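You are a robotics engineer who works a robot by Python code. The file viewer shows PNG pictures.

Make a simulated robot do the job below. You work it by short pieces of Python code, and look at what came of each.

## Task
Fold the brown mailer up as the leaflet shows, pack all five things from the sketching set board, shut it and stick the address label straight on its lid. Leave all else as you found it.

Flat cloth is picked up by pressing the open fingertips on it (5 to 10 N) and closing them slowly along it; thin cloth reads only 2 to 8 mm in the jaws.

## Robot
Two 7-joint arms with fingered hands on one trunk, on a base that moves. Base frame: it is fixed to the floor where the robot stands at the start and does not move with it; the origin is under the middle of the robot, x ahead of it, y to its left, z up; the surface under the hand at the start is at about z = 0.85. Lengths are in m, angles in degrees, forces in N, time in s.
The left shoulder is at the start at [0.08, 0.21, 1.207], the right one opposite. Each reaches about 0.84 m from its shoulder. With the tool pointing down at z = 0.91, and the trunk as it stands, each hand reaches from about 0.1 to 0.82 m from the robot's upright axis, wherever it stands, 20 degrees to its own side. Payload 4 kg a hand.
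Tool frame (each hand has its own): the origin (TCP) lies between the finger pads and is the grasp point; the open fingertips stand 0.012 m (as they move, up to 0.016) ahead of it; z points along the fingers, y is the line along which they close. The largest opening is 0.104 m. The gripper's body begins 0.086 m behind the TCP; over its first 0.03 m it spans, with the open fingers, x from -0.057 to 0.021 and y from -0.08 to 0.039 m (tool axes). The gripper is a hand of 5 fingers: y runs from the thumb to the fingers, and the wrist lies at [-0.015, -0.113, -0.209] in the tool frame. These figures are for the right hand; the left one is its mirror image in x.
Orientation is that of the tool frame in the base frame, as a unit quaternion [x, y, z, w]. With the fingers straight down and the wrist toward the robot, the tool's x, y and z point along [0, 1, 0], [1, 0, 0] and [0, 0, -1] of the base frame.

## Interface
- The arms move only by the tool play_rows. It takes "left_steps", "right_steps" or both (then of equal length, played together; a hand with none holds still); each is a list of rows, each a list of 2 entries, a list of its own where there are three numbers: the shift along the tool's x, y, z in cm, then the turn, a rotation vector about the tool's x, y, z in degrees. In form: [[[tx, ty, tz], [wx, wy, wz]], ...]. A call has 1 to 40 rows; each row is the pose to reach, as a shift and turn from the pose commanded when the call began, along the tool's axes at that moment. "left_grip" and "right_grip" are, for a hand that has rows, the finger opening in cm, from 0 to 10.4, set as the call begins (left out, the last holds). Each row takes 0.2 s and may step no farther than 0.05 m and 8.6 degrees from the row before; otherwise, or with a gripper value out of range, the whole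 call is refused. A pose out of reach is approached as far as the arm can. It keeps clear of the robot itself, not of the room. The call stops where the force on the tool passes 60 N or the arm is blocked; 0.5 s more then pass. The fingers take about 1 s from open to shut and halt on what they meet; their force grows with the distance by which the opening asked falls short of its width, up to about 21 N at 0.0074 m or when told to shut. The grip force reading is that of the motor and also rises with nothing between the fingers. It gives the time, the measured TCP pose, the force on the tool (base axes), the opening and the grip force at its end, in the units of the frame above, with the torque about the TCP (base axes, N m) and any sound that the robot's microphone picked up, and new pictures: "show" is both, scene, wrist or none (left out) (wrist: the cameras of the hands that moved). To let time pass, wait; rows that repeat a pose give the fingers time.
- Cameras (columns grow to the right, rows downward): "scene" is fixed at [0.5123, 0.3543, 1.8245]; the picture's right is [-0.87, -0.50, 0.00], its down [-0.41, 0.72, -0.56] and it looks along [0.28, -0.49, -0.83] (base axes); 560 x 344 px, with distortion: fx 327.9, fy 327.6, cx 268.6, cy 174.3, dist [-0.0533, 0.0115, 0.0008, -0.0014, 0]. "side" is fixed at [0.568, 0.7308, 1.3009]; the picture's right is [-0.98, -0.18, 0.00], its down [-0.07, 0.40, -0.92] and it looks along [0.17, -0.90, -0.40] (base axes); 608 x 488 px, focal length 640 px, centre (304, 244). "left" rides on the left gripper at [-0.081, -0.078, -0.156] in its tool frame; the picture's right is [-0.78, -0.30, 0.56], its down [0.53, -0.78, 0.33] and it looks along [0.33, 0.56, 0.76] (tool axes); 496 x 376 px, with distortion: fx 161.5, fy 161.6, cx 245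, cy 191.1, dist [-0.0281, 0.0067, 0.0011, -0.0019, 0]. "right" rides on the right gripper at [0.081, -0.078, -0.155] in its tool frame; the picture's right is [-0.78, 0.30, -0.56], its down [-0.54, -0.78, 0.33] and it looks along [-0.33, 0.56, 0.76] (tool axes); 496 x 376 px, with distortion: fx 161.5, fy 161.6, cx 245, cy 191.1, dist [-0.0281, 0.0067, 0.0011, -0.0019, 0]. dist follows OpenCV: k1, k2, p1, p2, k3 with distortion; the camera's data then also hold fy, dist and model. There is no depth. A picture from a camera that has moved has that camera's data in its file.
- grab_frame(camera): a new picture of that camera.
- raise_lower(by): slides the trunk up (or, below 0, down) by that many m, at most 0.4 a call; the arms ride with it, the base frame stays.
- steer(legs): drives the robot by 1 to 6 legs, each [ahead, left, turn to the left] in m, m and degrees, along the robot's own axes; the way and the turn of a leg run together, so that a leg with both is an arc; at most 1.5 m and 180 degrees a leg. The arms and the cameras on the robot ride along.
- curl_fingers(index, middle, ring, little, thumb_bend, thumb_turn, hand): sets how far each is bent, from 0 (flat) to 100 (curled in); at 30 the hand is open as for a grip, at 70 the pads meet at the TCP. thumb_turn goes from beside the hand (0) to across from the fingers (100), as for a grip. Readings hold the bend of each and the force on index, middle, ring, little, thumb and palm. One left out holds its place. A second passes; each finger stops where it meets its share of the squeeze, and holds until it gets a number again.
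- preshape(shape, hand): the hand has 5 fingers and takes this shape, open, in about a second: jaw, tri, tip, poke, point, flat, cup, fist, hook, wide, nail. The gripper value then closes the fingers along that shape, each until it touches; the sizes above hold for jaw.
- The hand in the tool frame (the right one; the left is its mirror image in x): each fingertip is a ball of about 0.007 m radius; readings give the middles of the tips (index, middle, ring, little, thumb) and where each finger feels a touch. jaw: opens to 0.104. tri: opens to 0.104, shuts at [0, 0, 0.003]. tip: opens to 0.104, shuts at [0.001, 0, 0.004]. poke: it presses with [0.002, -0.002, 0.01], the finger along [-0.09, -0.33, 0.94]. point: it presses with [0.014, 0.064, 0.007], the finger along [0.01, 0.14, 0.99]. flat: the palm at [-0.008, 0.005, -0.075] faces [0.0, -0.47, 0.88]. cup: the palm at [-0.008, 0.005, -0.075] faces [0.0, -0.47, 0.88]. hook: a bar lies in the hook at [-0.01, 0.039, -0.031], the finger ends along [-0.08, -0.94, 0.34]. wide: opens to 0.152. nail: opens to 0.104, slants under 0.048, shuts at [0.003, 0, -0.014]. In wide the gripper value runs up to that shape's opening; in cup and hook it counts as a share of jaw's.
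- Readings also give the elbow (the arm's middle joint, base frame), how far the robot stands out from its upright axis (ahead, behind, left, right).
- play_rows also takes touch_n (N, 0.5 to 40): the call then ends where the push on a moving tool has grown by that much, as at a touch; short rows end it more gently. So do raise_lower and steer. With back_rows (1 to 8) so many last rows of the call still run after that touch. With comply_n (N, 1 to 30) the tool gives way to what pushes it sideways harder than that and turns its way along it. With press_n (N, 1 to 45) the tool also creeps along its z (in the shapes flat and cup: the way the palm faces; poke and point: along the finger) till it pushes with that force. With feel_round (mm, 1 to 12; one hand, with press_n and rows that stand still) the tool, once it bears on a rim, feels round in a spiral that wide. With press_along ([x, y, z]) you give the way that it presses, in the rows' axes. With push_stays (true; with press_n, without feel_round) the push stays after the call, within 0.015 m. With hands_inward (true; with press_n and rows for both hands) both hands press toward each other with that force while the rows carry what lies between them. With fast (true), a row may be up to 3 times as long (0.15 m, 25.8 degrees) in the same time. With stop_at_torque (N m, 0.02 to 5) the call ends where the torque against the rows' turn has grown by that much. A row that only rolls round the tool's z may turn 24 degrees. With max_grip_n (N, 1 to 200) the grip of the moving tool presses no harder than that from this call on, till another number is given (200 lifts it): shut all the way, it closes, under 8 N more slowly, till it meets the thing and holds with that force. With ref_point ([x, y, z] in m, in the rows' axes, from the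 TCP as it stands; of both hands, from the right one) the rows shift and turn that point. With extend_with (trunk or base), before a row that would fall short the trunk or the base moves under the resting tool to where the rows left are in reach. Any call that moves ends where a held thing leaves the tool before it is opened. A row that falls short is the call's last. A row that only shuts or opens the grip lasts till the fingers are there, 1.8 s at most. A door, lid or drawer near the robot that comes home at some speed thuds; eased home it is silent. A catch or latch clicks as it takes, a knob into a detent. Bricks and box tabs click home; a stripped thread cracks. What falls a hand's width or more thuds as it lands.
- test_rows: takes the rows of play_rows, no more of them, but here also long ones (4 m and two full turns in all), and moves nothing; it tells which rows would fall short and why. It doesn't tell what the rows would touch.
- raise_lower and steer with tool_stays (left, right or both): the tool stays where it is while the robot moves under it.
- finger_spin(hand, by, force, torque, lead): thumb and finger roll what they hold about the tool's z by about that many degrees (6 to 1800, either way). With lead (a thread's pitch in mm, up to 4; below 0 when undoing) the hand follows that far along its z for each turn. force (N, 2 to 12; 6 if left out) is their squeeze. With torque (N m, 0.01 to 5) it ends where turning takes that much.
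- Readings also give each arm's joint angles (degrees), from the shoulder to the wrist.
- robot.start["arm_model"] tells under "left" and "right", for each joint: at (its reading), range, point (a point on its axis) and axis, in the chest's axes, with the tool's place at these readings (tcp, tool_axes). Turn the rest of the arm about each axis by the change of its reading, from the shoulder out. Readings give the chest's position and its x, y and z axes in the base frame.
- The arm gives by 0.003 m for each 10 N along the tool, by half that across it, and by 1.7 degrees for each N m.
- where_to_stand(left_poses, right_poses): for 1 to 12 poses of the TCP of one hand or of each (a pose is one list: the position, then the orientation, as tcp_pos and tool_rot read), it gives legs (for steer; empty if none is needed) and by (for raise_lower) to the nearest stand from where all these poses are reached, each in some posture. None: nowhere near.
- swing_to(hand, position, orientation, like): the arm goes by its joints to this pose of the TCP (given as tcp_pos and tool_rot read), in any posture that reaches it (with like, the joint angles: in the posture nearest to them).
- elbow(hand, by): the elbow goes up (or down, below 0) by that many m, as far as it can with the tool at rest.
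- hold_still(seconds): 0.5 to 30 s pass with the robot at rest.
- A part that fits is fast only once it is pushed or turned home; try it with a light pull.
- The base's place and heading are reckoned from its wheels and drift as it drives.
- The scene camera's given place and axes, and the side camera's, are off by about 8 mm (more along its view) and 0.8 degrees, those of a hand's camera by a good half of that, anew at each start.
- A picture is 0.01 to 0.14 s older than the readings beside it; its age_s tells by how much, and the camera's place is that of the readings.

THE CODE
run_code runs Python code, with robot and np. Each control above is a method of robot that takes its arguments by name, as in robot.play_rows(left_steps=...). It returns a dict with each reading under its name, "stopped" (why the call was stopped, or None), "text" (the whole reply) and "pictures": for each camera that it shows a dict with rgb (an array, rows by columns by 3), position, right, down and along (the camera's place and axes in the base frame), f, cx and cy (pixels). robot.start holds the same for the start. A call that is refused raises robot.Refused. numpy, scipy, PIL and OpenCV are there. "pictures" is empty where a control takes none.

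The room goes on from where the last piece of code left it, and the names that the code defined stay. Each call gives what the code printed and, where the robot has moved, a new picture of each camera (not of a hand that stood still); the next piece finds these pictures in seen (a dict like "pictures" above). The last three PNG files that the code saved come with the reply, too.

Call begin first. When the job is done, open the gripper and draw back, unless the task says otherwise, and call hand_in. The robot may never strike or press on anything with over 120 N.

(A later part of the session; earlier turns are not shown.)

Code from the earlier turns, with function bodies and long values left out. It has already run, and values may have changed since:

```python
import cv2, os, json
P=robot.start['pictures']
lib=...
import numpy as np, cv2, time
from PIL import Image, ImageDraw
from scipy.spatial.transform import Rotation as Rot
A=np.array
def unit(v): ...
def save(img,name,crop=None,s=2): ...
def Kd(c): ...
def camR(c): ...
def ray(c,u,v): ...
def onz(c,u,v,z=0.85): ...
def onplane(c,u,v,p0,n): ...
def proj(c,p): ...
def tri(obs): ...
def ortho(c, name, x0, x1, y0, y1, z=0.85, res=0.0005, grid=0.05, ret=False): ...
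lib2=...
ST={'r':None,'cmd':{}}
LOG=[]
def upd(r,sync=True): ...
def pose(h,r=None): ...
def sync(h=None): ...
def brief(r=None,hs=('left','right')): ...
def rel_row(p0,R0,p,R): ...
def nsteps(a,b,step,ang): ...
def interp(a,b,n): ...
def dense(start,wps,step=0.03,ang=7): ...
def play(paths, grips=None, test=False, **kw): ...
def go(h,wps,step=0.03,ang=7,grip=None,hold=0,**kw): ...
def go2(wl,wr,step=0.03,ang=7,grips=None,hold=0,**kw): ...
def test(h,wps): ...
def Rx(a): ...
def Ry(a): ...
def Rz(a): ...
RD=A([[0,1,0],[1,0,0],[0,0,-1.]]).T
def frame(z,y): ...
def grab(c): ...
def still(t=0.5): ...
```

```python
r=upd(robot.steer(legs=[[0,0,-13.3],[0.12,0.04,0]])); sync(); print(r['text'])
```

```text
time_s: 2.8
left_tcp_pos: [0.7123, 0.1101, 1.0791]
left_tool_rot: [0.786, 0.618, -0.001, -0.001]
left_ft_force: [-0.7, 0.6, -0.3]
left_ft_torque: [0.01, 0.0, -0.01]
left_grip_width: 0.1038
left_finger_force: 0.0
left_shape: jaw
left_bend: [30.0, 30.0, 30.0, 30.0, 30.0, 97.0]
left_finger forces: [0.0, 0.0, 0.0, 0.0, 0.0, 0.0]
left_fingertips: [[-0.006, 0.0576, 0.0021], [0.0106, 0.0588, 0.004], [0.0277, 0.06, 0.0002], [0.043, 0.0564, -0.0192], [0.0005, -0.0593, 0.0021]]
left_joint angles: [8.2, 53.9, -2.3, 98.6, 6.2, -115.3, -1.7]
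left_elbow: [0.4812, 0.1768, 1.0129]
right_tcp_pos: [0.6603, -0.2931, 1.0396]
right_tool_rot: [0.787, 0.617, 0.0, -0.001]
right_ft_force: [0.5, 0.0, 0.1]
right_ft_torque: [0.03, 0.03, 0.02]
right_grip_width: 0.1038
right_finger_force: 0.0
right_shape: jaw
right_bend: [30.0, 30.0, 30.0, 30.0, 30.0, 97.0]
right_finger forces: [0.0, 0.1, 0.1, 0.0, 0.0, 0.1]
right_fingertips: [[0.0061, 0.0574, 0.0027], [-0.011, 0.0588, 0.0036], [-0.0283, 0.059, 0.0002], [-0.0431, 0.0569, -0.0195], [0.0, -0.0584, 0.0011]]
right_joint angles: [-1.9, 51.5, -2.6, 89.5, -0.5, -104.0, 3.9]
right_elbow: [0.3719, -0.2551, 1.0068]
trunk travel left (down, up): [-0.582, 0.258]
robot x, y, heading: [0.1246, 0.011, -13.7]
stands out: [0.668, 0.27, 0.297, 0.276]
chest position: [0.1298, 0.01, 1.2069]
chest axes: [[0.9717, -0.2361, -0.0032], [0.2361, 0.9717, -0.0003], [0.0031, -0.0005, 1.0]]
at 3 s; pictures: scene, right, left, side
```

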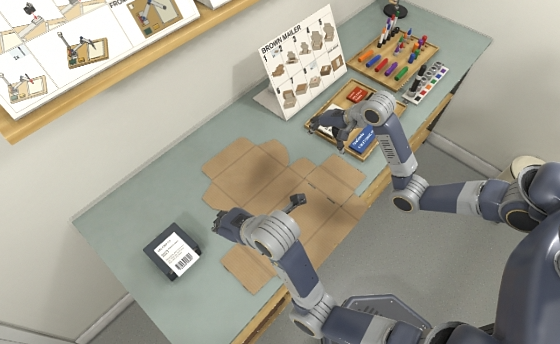

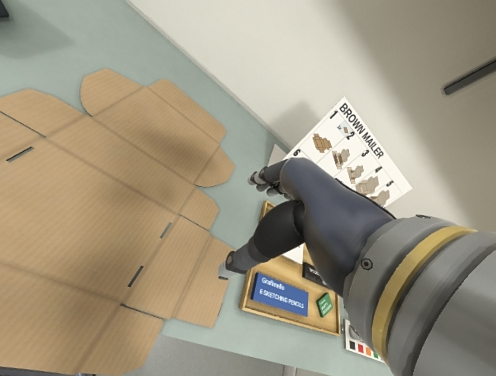

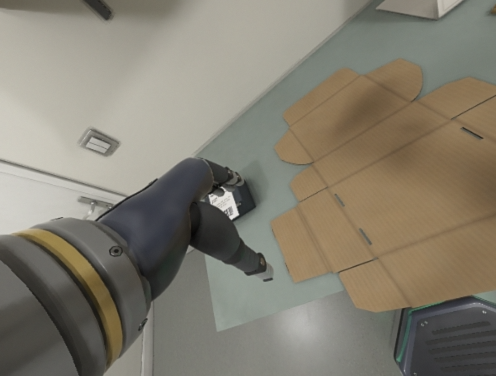

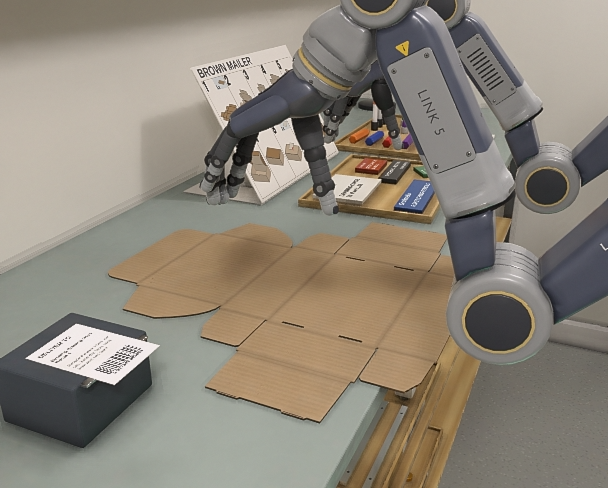

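```python
lib3=r'''
from scipy.optimize import least_squares
WO=A([0.1246,0.011,0.]); WR=Rz(-13.5)
def toW(p): return (A(p,float)-WO)@WR
def fromW(p): return WR@A(p,float)+WO
def pose(h,r=None):
    r=r or ST['r']
    return toW(r[h+'_tcp_pos']), WR.T@Rot.from_quat(r[h+'_tool_rot']).as_matrix()
def force(h,r=None):
    r=r or ST['r']; return A(r[h+'_ft_force'])@WR
def tips(h,r=None):
    r=r or ST['r']; p,R=pose(h,r); return p+A(r[h+'_fingertips'])@R.T
def camW(c):
    d=dict(c); d['position']=toW(c['position'])
    for k in ('right','down','along'): d[k]=A(c[k])@WR
    return d
def brief(r=None,hs=('left','right')):
    r=r or ST['r']
    ex=[(k,v) for k,v in r.items() if k not in robot.start and k!='pictures']
    print('t=%.1f'%r['time_s'],'stopped:',r['stopped'],ex if ex else '')
    for h in hs:
        print(' ',h,'p',np.round(pose(h,r)[0],4),'F',np.round(force(h,r),1),'w',r[h+'_grip_width'],'gf',r[h+'_finger_force'],'ff',r[h+'_finger forces'],'q',r[h+'_joint angles'])
AM=robot.start['arm_model']
def chest(r=None):
    r=r or ST['r']; return toW(r['chest position']), WR.T@A(r['chest axes']).T
def fk(h,q,ch=None,full=False):
    m=AM[h]; R=np.eye(3); t=np.zeros(3); pts=[]
    for i in range(7):
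        pt=A(m['point'][i]); pts.append(R@pt+t)
        Ri=Rot.from_rotvec(unit(m['axis'][i])*np.radians(q[i]-m['at'][i])).as_matrix()
        t=R@(pt-Ri@pt)+t; R=R@Ri
    cp,cR=ch or chest()
    p=cR@(R@A(m['tcp'])+t)+cp; Rt=cR@R@A(m['tool_axes']).T
    if full: return p,Rt,A(pts)@cR.T+cp
    return p,Rt
def ik(h,p,R,q0=None,ch=None,wq=0.002):
    m=AM[h]; q0=A(ST['r'][h+'_joint angles'] if q0 is None else q0,float); rg=A(m['range']); ch=ch or chest()
    lo=rg[:,0]+1;hi=rg[:,1]-1
    def f(q):
        pp,RR=fk(h,q,ch)
        return np.r_[(pp-p)*10,Rot.from_matrix(RR.T@R).as_rotvec()*2,np.radians(q-q0)*wq]
    s=least_squares(f,np.clip(q0,lo+.01,hi-.01),bounds=(lo,hi),max_nfev=60)
    pp,RR,pts=fk(h,s.x,ch,True)
    return s.x,np.linalg.norm(pp-p),np.degrees(Rot.from_matrix(RR.T@R).magnitude()),pts
def swing(h,p,R,like=None):
    kw={} if like is None else {'like':[float(x) for x in like]}
    r=upd(robot.swing_to(hand=h,position=list(map(float,fromW(p))),orientation=list(map(float,Rot.from_matrix(WR@R).as_quat())),**kw)); sync(h); return r
np.set_printoptions(precision=4,suppress=True,linewidth=170)
'''
open('lib3.py','w').write(lib3); exec(lib3); sync()
for h in ('left','right'):
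    print(pose(h)); print(fk(h,ST['r'][h+'_joint angles'],full=True))
S1={k:camW(v) for k,v in seen.items()}
ortho(S1['right'],'a.png',0.35,1.0,-0.7,0.45,res=0.0008)
ortho(S1['left'],'b.png',0.35,1.0,-0.7,0.45,res=0.0008)
ortho(S1['side'],'c.png',0.35,1.0,-0.7,0.45,res=0.0008)
```

```text
(array([0.5483, 0.2336, 1.0791]), array([[ 0.0026,  1.    , -0.0028],
       [ 1.    , -0.0026, -0.0003],
       [-0.0003, -0.0028, -1.    ]]))
(array([0.5454, 0.2327, 1.0803]), array([[ 0.0028,  1.    ,  0.0026],
       [ 1.    , -0.0028,  0.0003],
       [ 0.0002,  0.0025, -1.    ]]), array([[0.0821, 0.2097, 1.277 ],
       [0.0821, 0.2097, 1.207 ],
       [0.1541, 0.22  , 1.1539],
       [0.3104, 0.2429, 1.014 ],
       [0.3372, 0.2429, 1.1084],
       [0.4315, 0.2481, 1.2892],
       [0.4737, 0.2479, 1.2334]]))
(array([ 0.5919, -0.1706,  1.0396]), array([[ 0.0054,  1.    , -0.0016],
       [ 1.    , -0.0054,  0.0012],
       [ 0.0012, -0.0016, -1.    ]]))
(array([ 0.5894, -0.1707,  1.041 ]), array([[ 0.0023,  1.    ,  0.0008],
       [ 1.    , -0.0023, -0.0001],
       [-0.0002,  0.0008, -1.    ]]), array([[ 0.0809, -0.2102,  1.277 ],
       [ 0.0809, -0.2103,  1.207 ],
       [ 0.1513, -0.208 ,  1.151 ],
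       [ 0.3032, -0.2044,  1.0046],
       [ 0.3479, -0.1986,  1.0917],
       [ 0.4758, -0.1855,  1.2501],
       [ 0.518 , -0.1856,  1.1942]]))
at 3 s; pictures: a.png, b.png, c.png
```

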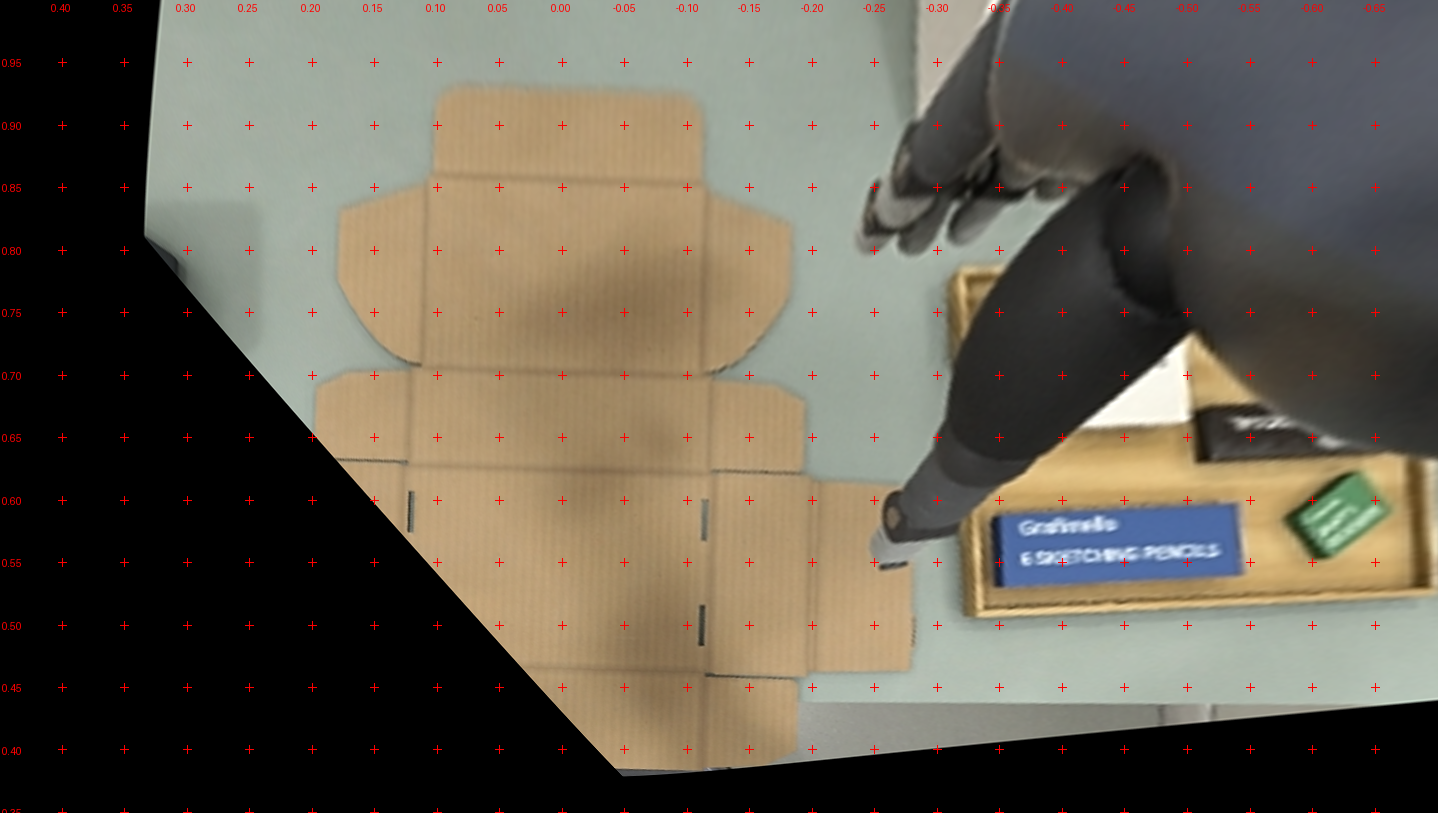

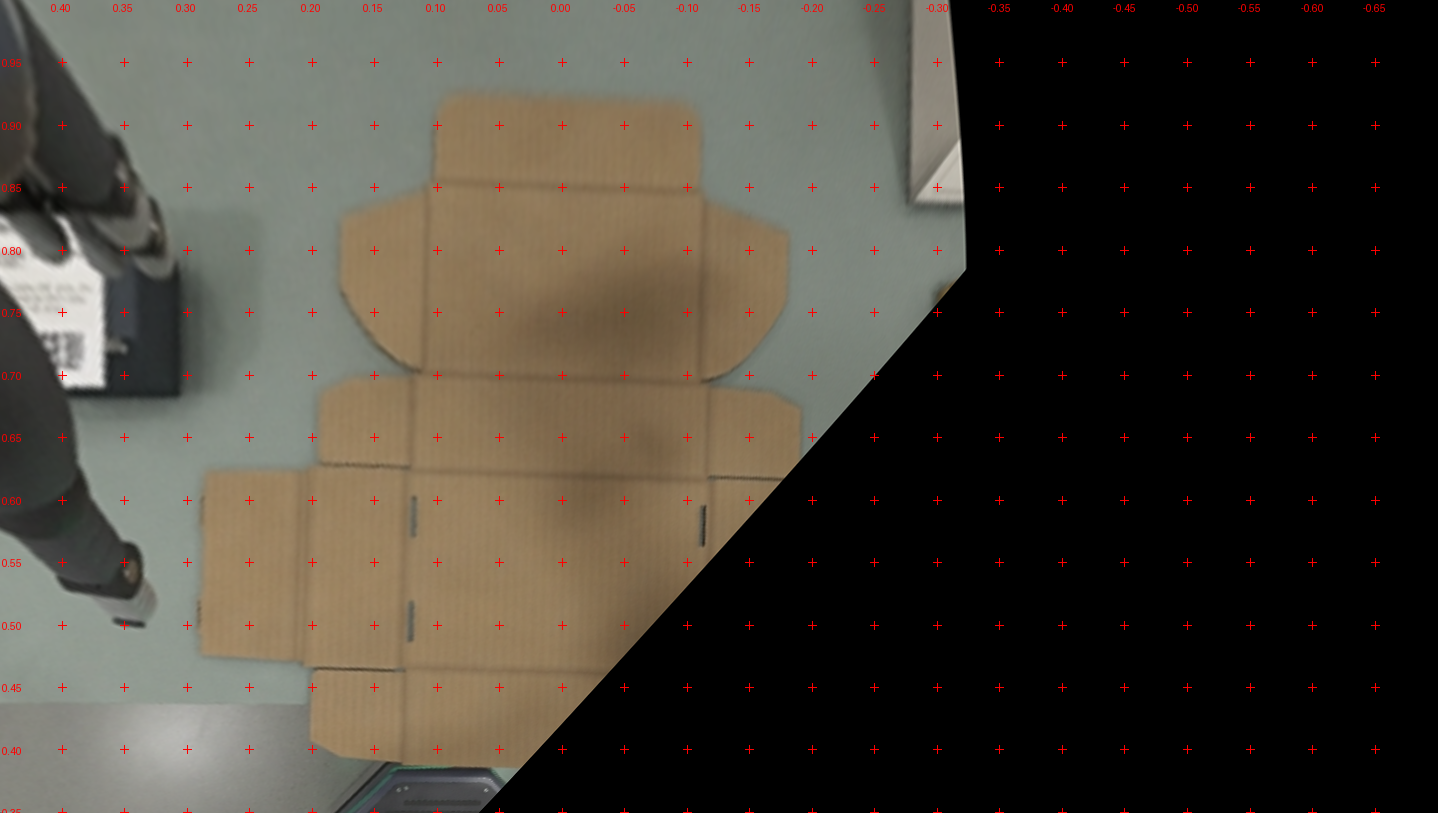

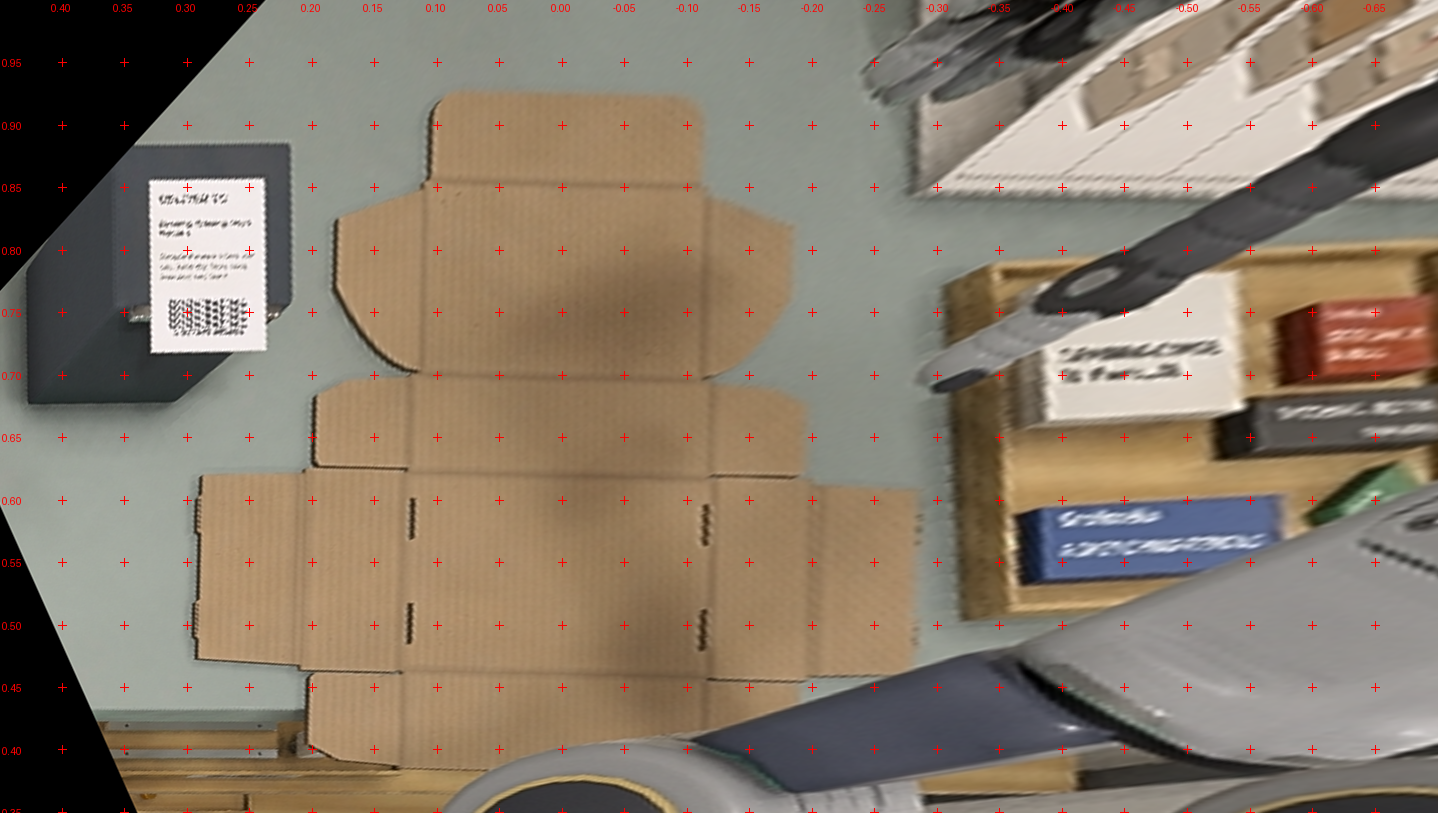

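```python
def camtool(h):
    c=S1[h]; p,R=pose(h)
    return R.T@(c['position']-p), R.T@camR(c)
CT={h:camtool(h) for h in ('left','right')}
def camat(h,p,R):
    c=dict(S1[h]); c['position']=p+R@CT[h][0]; M=R@CT[h][1]; c['right'],c['down'],c['along']=M.T; return c
print(CT)
LBL=A([0.842,-0.29,0.85]); LUP=unit([0.14,0,0.265]); LN=A([-LUP[2],0,LUP[0]])
handpoly=A([(240,170),(290,145),(380,205),(496,220),(496,376),(340,376),(325,305),(295,255),(215,290)],np.float32)
HP=A([[0.006,0.066,0.008],[-0.045,0.066,0.0],[0,-0.066,0.008],[0.02,0.074,-0.05],[-0.058,0.074,-0.05],[0.081,-0.078,-0.155],[-0.06,-0.113,-0.209],[-0.058,-0.068,-0.1]])
rng=np.random.default_rng(0)
def search(tgt,hw=0.12,hh=0.06,N=40000):
    best=[]
    corners=A([tgt+A([0,a*hw,0])+LUP*b*hh for a in(-1,0,1) for b in(-1,1)])
    for i in range(N):
        R=Rz(rng.uniform(-80,40))@Ry(rng.uniform(-70,10))@Rx(rng.uniform(-60,60))@RD
        w=A([rng.uniform(.5,.72),rng.uniform(-.7,-.2),rng.uniform(1.0,1.3)])
        if np.linalg.norm(w-A([.08,-.21,1.207]))>0.615: continue
        p=w-R@A([-0.015,-0.113,-0.209])
        hp=p+HP@R.T
        if hp[:,2].min()<0.93 or ((hp-LBL)@LN).min()<0.035: continue
        c=camat('right',p,R)
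        if ((corners-c['position'])@c['along']).min()<0.05: continue
        uv=proj(c,corners)
        if uv.min()<3 or uv[:,0].max()>492 or uv[:,1].max()>372: continue
        if max(cv2.pointPolygonTest(handpoly,tuple(map(float,x)),True) for x in uv)>-3: continue
        ar=cv2.contourArea(cv2.convexHull(uv.astype(np.float32)))
        best.append((ar,p,R))
    best.sort(key=lambda x:-x[0])
    for ar,p,R in best[:40]:
        q,e,ea,pts=ik('right',p,R)
        if e<0.002 and ea<1: return ar,p,R,q,pts
res=search(LBL+A([0,-0.21,0])+LUP*0.2,hw=0.2)
print(res)
```

```text
{'left': (array([-0.0816, -0.0785, -0.1542]), array([[-0.776 ,  0.5339,  0.3356],
       [-0.2947, -0.7775,  0.5556],
       [ 0.5577,  0.3323,  0.7606]])), 'right': (array([ 0.0814, -0.0764, -0.1559]), array([[-0.7743, -0.5382, -0.3327],
       [ 0.2996, -0.7749,  0.5565],
       [-0.5574,  0.3314,  0.7613]]))}
(25004.457856992754, array([ 0.7982, -0.3901,  0.9556]), array([[ 0.7191,  0.5044,  0.478 ],
       [ 0.5176, -0.8477,  0.1159],
       [ 0.4637,  0.1641, -0.8707]]), array([ 11.8166,  65.4441,  -0.27  ,  29.9411, -21.7206, -45.8057,  62.9522]), array([[ 0.0809, -0.2102,  1.277 ],
       [ 0.0809, -0.2103,  1.207 ],
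       [ 0.161 , -0.2271,  1.1696],
       [ 0.3397, -0.2652,  1.0642],
       [ 0.4314, -0.2843,  1.0931],
       [ 0.6302, -0.326 ,  1.1122],
       [ 0.6782, -0.3552,  1.0704]]))
at 3 s; pictures: none, as the robot has not moved
```

```python
ar,p,R,q,pts=res
r=go('right',[(p+A([-0.04,0.02,0.05]),R),(p,R)],hold=2); brief()
def rect(c,name,o,ex,ey,w,h,res=0.0003):
    xs=np.arange(0,w,res); ys=np.arange(h,0,-res); X,Y=np.meshgrid(xs,ys)
    pts=o+X.ravel()[:,None]*ex+Y.ravel()[:,None]*ey
    uv=proj(c,pts).astype(np.float32).reshape(X.shape+(2,))
    im=cv2.remap(np.ascontiguousarray(c['rgb']),uv[...,0],uv[...,1],cv2.INTER_CUBIC)
    if name: Image.fromarray(im).save(name)
    return im
c=camW(grab('right'))
rect(c,'a.png',LBL+A([0,0.02,0])-LUP*0.02,A([0,-1,0]),LUP,0.47,0.34);
```

```text
t=6.7 stopped: None [('left_mean force', [0.17, 0.04, -0.01]), ('right_mean force', [0.08, 0.22, -0.09]), ("right joints allow a turn about the tool's z of", [20.0, -70.0])]
  left p [0.5483 0.233  1.0791] F [-0.1  0.2  0.6] w 0.1038 gf 0.1 ff [0.0, 0.1, 0.0, 0.1, 0.0, 0.1] q [8.2, 53.9, -2.3, 98.6, 6.2, -115.4, -1.7]
  right p [ 0.7983 -0.3893  0.9566] F [ 0.7 -0.4  0.4] w 0.1038 gf 0.1 ff [0.0, 0.0, 0.1, 0.1, 0.0, 0.1] q [9.3, 64.6, 8.8, 32.3, -27.3, -45.9, 59.4]
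at 7 s; pictures: scene, right, side, a.png
```

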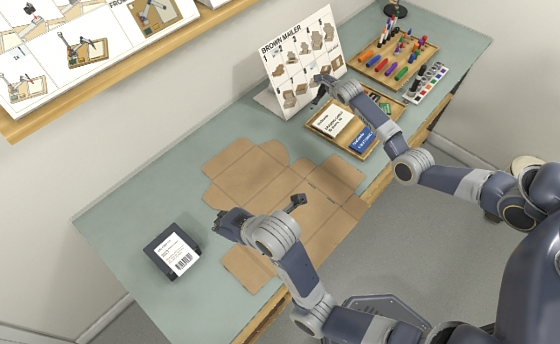

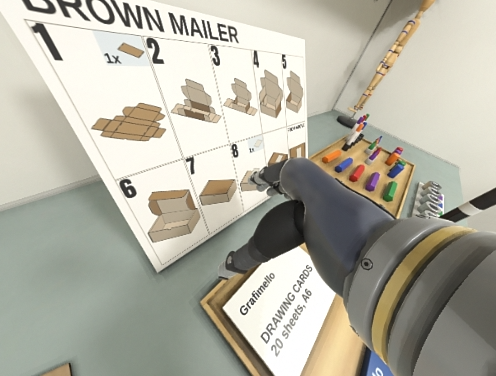

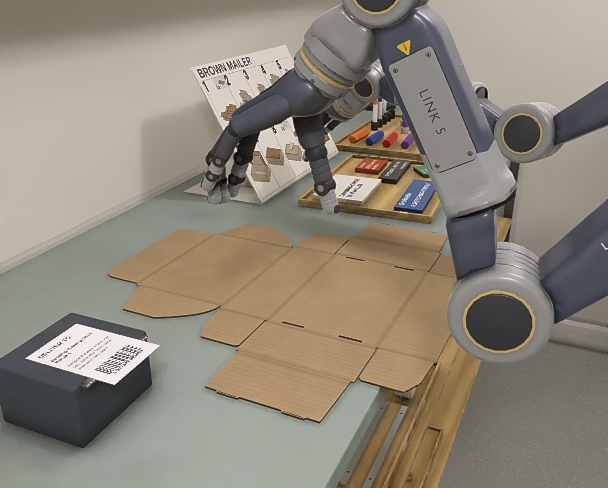

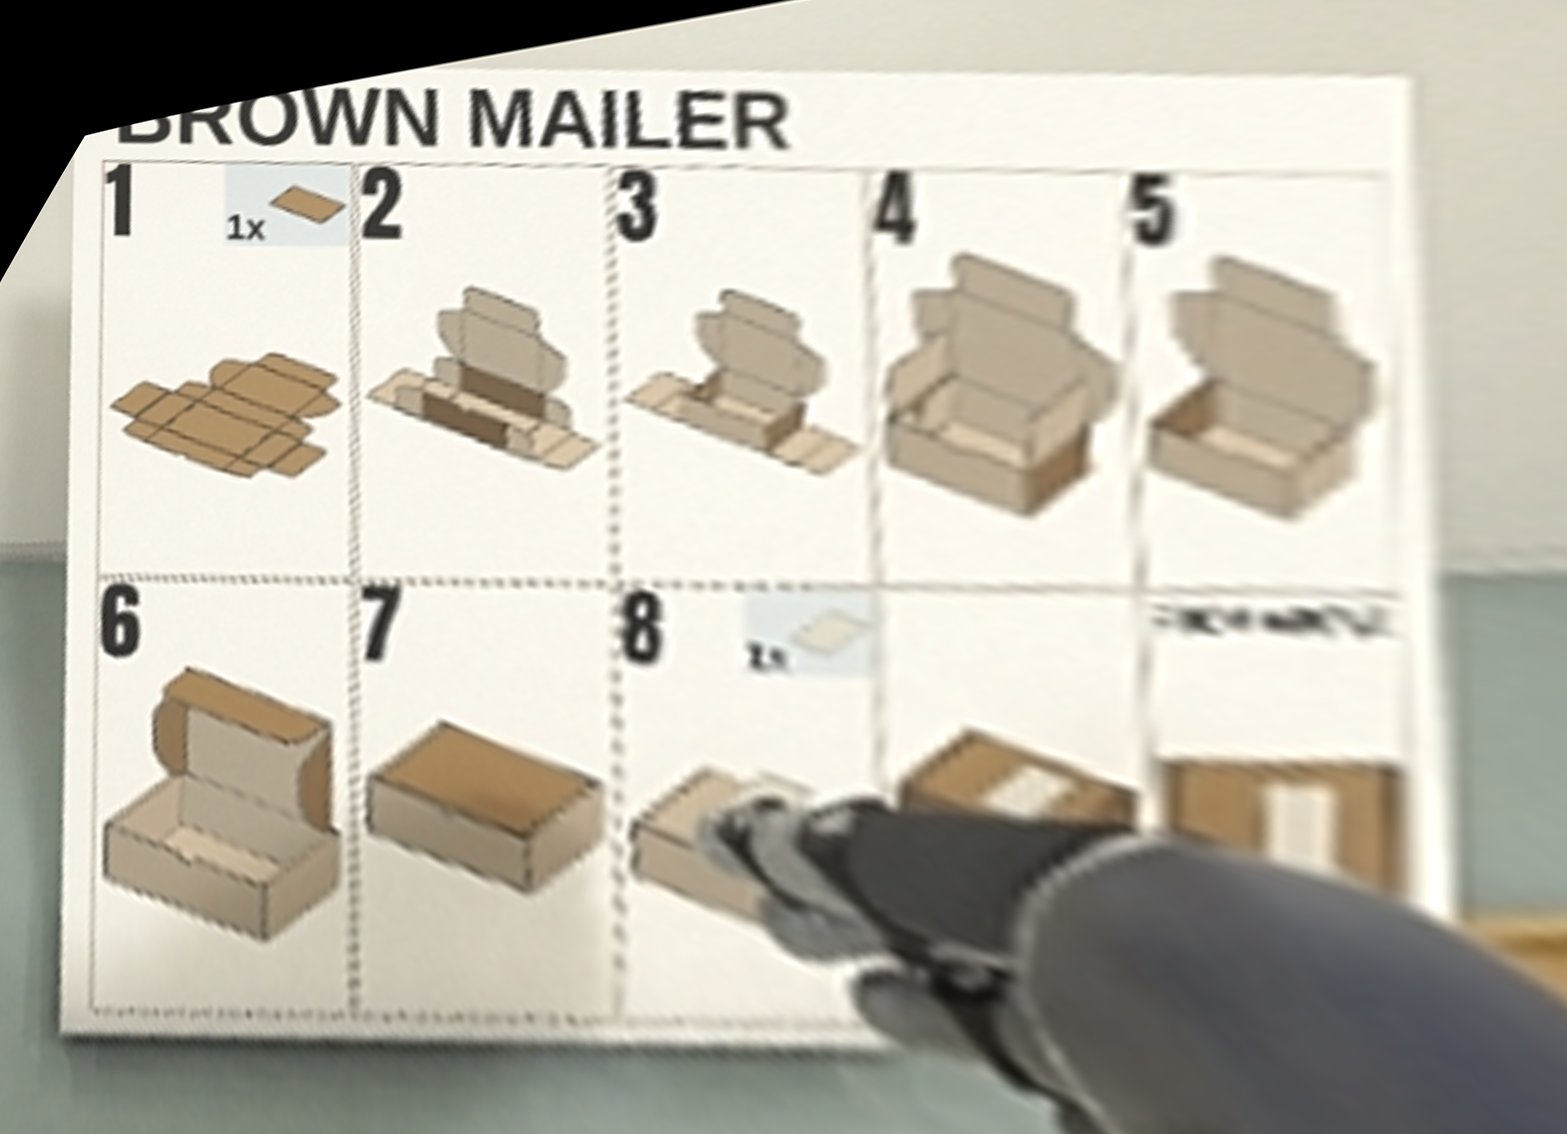

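```python
res=search(LBL+A([0,-0.29,0])+LUP*0.08,hw=0.12,hh=0.05,N=60000)
print(res)
ar,p,R,q,pts=res
p0,R0=pose('right')
r=go('right',[(p0+A([-0.05,0.0,0.04]),R0),(p+A([-0.04,0.0,0.04]),R),(p,R)],hold=2); brief()
c=camW(grab('right'))
rect(c,'a.png',LBL+A([0,0.02,0])-LUP*0.02,A([0,-1,0]),LUP,0.47,0.34);
```

```text
(16079.366308614159, array([ 0.7557, -0.6292,  1.0469]), array([[ 0.2447,  0.8717,  0.4247],
       [ 0.6791,  0.1586, -0.7167],
       [-0.6921,  0.4638, -0.5531]]), array([ 35.9218,  68.63  , -19.9479,  26.8891,  11.2188, -13.5101, -37.1154]), array([[ 0.0801, -0.2112,  1.2773],
       [ 0.0801, -0.2112,  1.2073],
       [ 0.1479, -0.2604,  1.1745],
       [ 0.2964, -0.3771,  1.0804],
       [ 0.3833, -0.4145,  1.106 ],
       [ 0.5643, -0.5075,  1.1204],
       [ 0.6247, -0.5409,  1.109 ]]))
t=11.2 stopped: None [('left_mean force', [-0.23, -0.14, -0.06]), ('right_mean force', [0.38, -0.2, -0.09]), ("right joints allow a turn about the tool's z of", [0.0, 0.0])]
  left p [0.5482 0.2334 1.0793] F [ 0.5  0.5 -0.2] w 0.1038 gf 0.0 ff [0.0, 0.1, 0.1, 0.0, 0.0, 0.0] q [8.2, 53.9, -2.3, 98.6, 6.2, -115.3, -1.7]
  right p [ 0.7559 -0.6301  1.0482] F [0.4 1.2 0.7] w 0.1038 gf 0.1 ff [0.0, 0.0, 0.1, 0.0, 0.1, 0.0] q [35.7, 67.8, -16.8, 28.6, 11.4, -14.4, -40.4]
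at 11 s; pictures: scene, right, side, a.png
```

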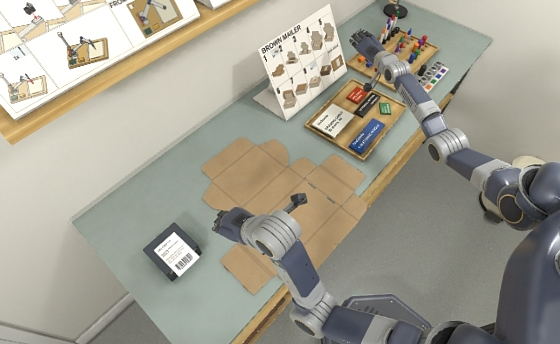

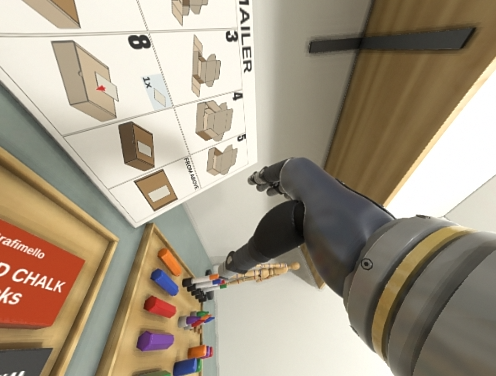

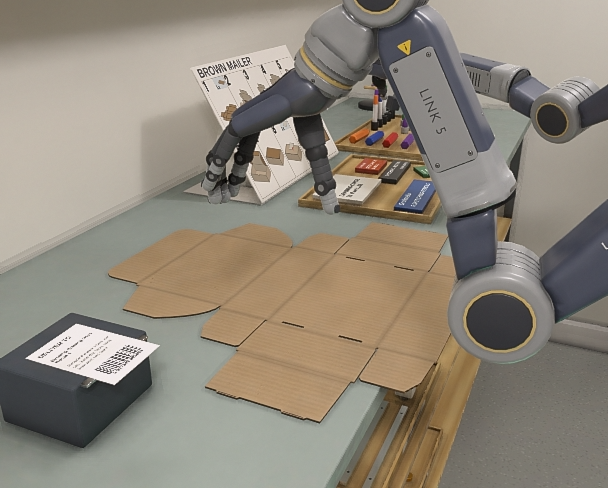

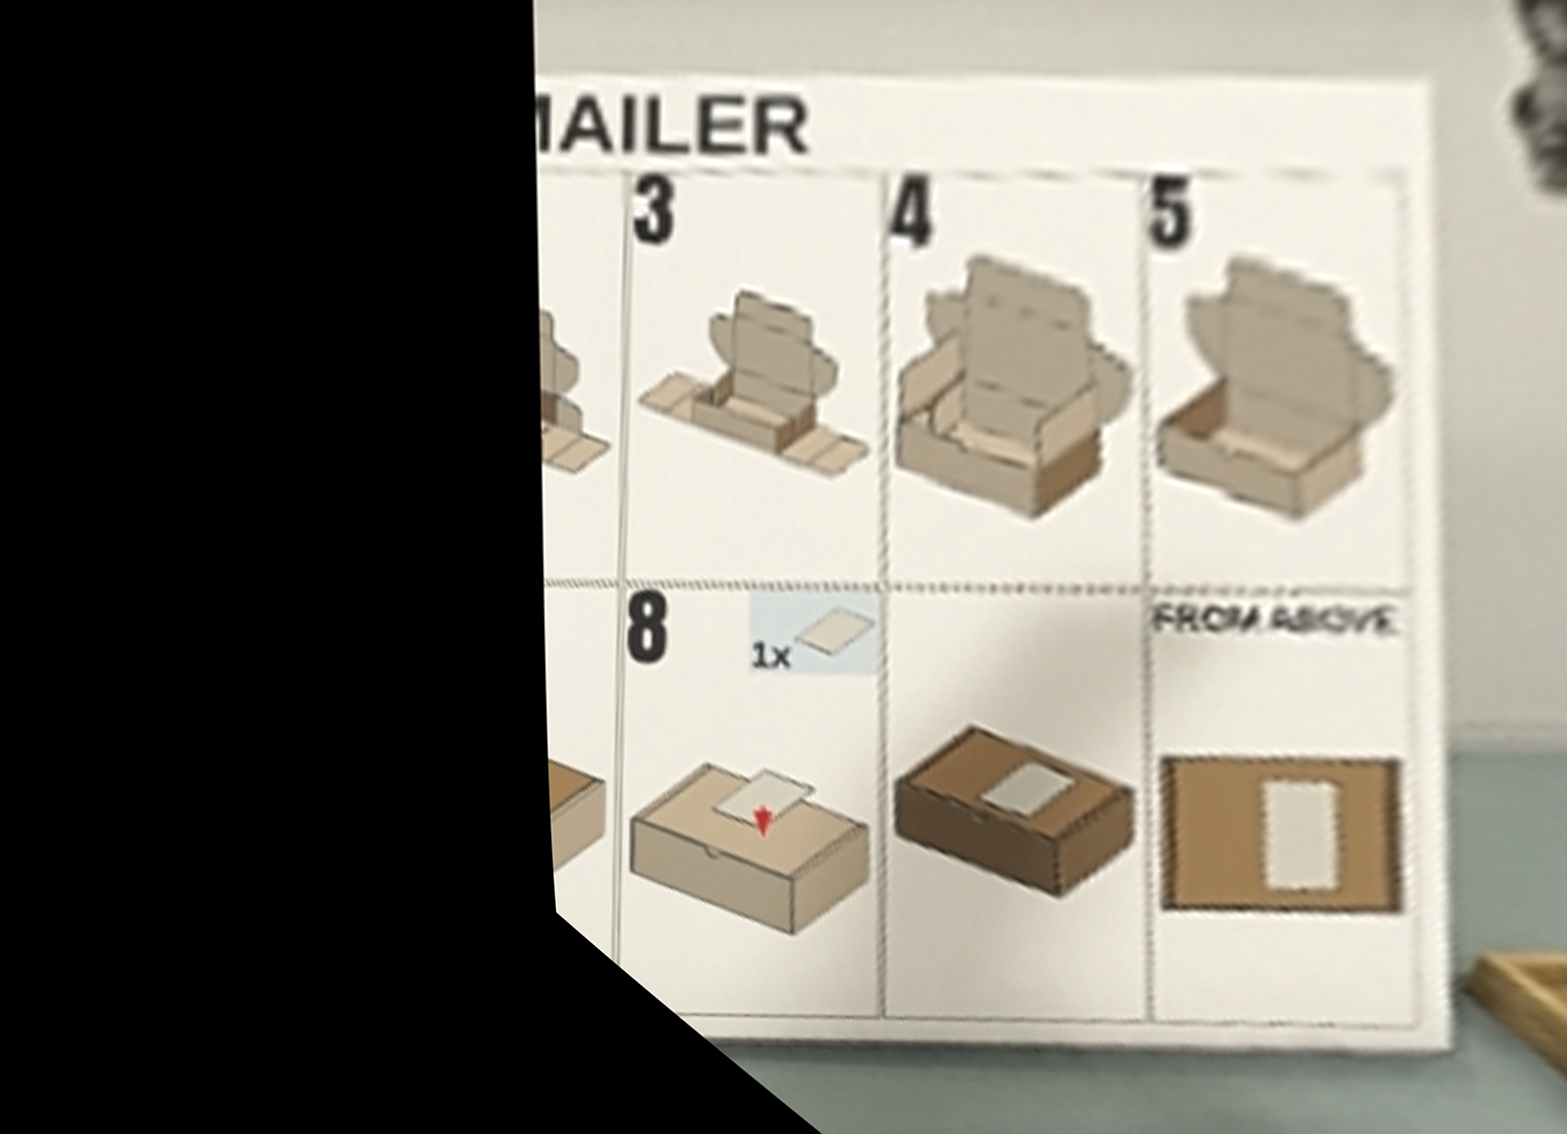

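```python
CAL=[]
r=go('right',[(A([0.62,-0.55,1.06]),RD)],hold=2); brief(hs=['right'])
c=camW(grab('right')); CAL.append(('right',pose('right'),c))
ortho(c,'a.png',0.45,0.9,-0.8,-0.25,z=0.87,res=0.0005)
r=go('right',[(A([0.52,-0.62,1.02]),RD)],hold=2); brief(hs=['right'])
c=camW(grab('right')); CAL.append(('right',pose('right'),c))
ortho(c,'b.png',0.45,0.9,-0.8,-0.25,z=0.87,res=0.0005)
save(c,'c.png',s=3)
```

```text
t=13.6 stopped: None [('left_mean force', [-0.06, 0.26, 0.0]), ('right_mean force', [0.03, 0.22, 0.27]), ("right joints allow a turn about the tool's z of", [100.0, -20.0])]
  right p [ 0.62   -0.5517  1.0601] F [0.7 0.6 0.3] w 0.1038 gf 0.1 ff [0.0, 0.1, 0.0, 0.0, 0.0, 0.1] q [42.7, 78.1, -8.3, 37.6, 30.7, -84.4, -33.5]
t=15.1 stopped: None [('left_mean force', [-0.35, 0.27, 0.23]), ('right_mean force', [-0.5, 0.4, 0.17]), ("right joints allow a turn about the tool's z of", [130.0, -30.0])]
  right p [ 0.5203 -0.6207  1.0217] F [-0.6  0.1  1.1] w 0.1038 gf 0.1 ff [0.0, 0.0, 0.1, 0.0, 0.0, 0.0] q [54.7, 69.1, -5.2, 47.1, 33.4, -90.2, -44.2]
at 15 s; pictures: scene, right, side, a.png, b.png, c.png
```

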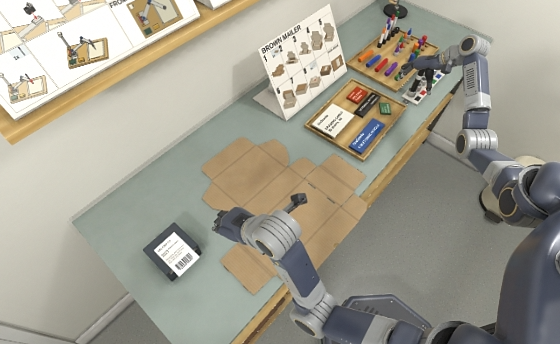

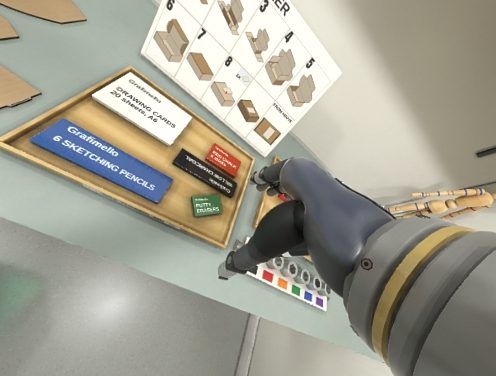

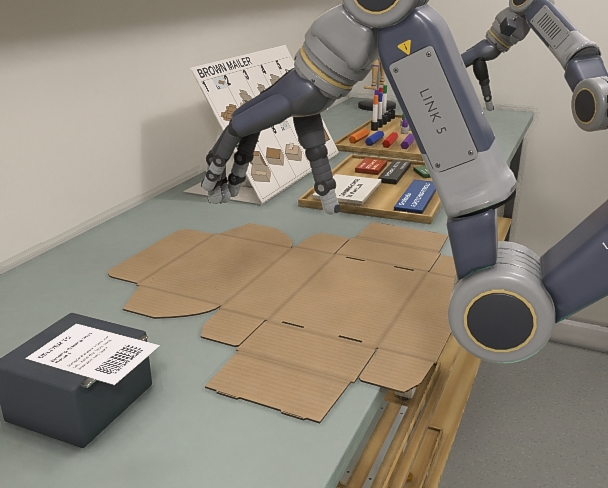

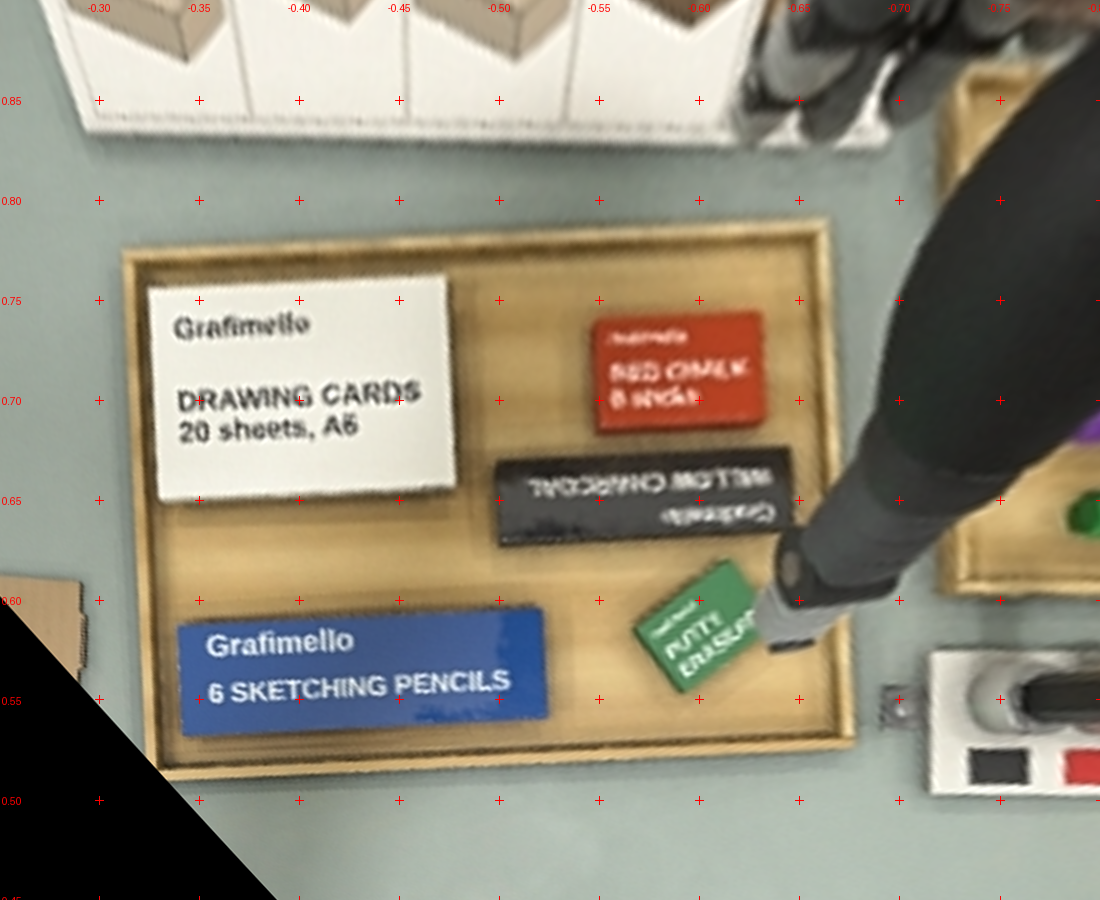

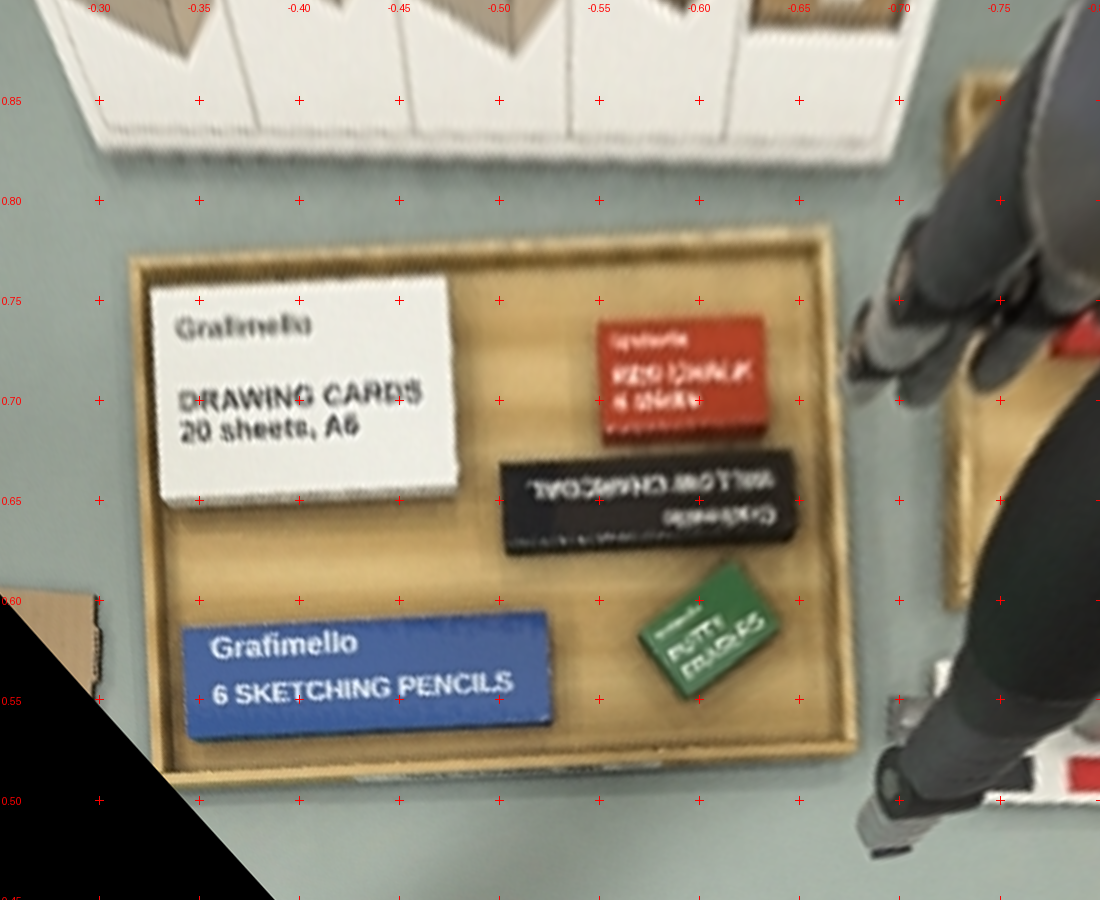

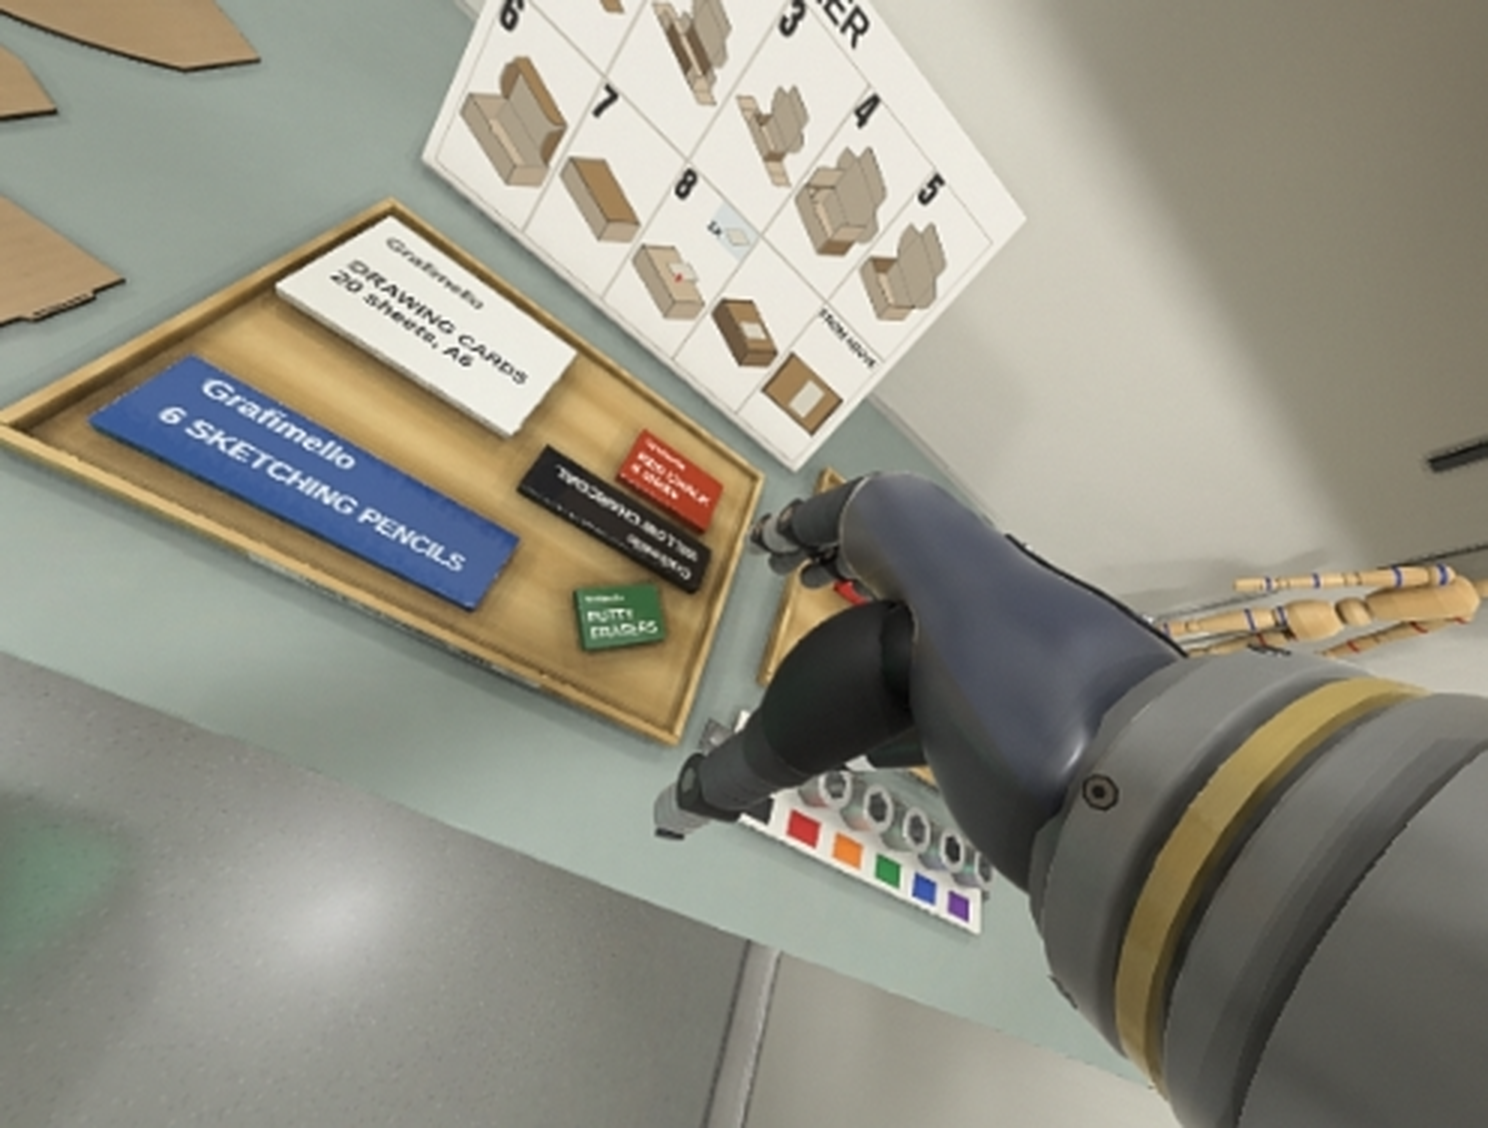

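```python
r=go('right',[(A([0.55,-0.3,1.05]),RD)])
r=upd(robot.raise_lower(by=0.10)); sync(); brief()
views=[((0.55,0.33,1.10),0,0,(0.55,-0.20,1.02),0,0),
       ((0.55,0.20,1.00),0,0,(0.55,-0.33,1.10),0,0),
       ((0.60,0.10,1.00),-35,-10,(0.50,-0.33,1.00),20,-15),
       ((0.50,0.33,1.00),-20,-15,(0.60,-0.10,1.00),35,-10),
       ((0.50,0.33,1.08),-20,-15,(0.68,-0.05,1.02),10,5),
       ((0.68,0.10,1.02),-10,5,(0.50,-0.33,1.08),20,-15)]
for pl,yl,tl,pr,yr,tr in views:
    r=go2((A(pl),Rz(yl)@Ry(tl)@RD),(A(pr),Rz(yr)@Ry(tr)@RD),hold=3)
    if r['stopped']: brief(); break
    for h in ('left','right'): CAL.append((h,pose(h),camW(grab(h))))
    print(pose('left')[0],pose('right')[0])
ims=[ortho(c,None,0.35,0.97,-0.35,0.35,z=0.853,res=0.0015,ret=True) for h,ps,c in CAL[2:]]
Image.fromarray(np.vstack([np.hstack(ims[i:i+4]) for i in range(0,12,4)])).save('a.png')
```

```text
t=20.1 stopped: None 
  left p [0.5486 0.2325 1.1772] F [ 0.  -0.1  0.1] w 0.1038 gf 0.1 ff [0.0, 0.1, 0.0, 0.0, 0.1, 0.0] q [8.2, 54.2, -2.3, 98.5, 6.2, -115.5, -1.7]
  right p [ 0.5509 -0.3003  1.1505] F [-0.1 -0.2  0. ] w 0.1038 gf 0.2 ff [0.0, 0.1, 0.0, 0.0, 0.0, 0.0] q [29.3, 52.2, -17.3, 95.8, 23.2, -107.2, 0.5]
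[0.5493 0.3308 1.1031] [ 0.5482 -0.1986  1.0208]
[0.548  0.2009 1.0007] [ 0.5478 -0.3302  1.1015]
[0.5983 0.0998 1.0021] [ 0.4998 -0.3289  0.9991]
[0.4978 0.331  1.0012] [ 0.5975 -0.1006  0.9997]
[0.4974 0.3308 1.0801] [ 0.6796 -0.0501  1.0192]
[0.6785 0.1003 1.0215] [ 0.4988 -0.3308  1.0795]
at 37 s; pictures: scene, right, left, side, a.png
```

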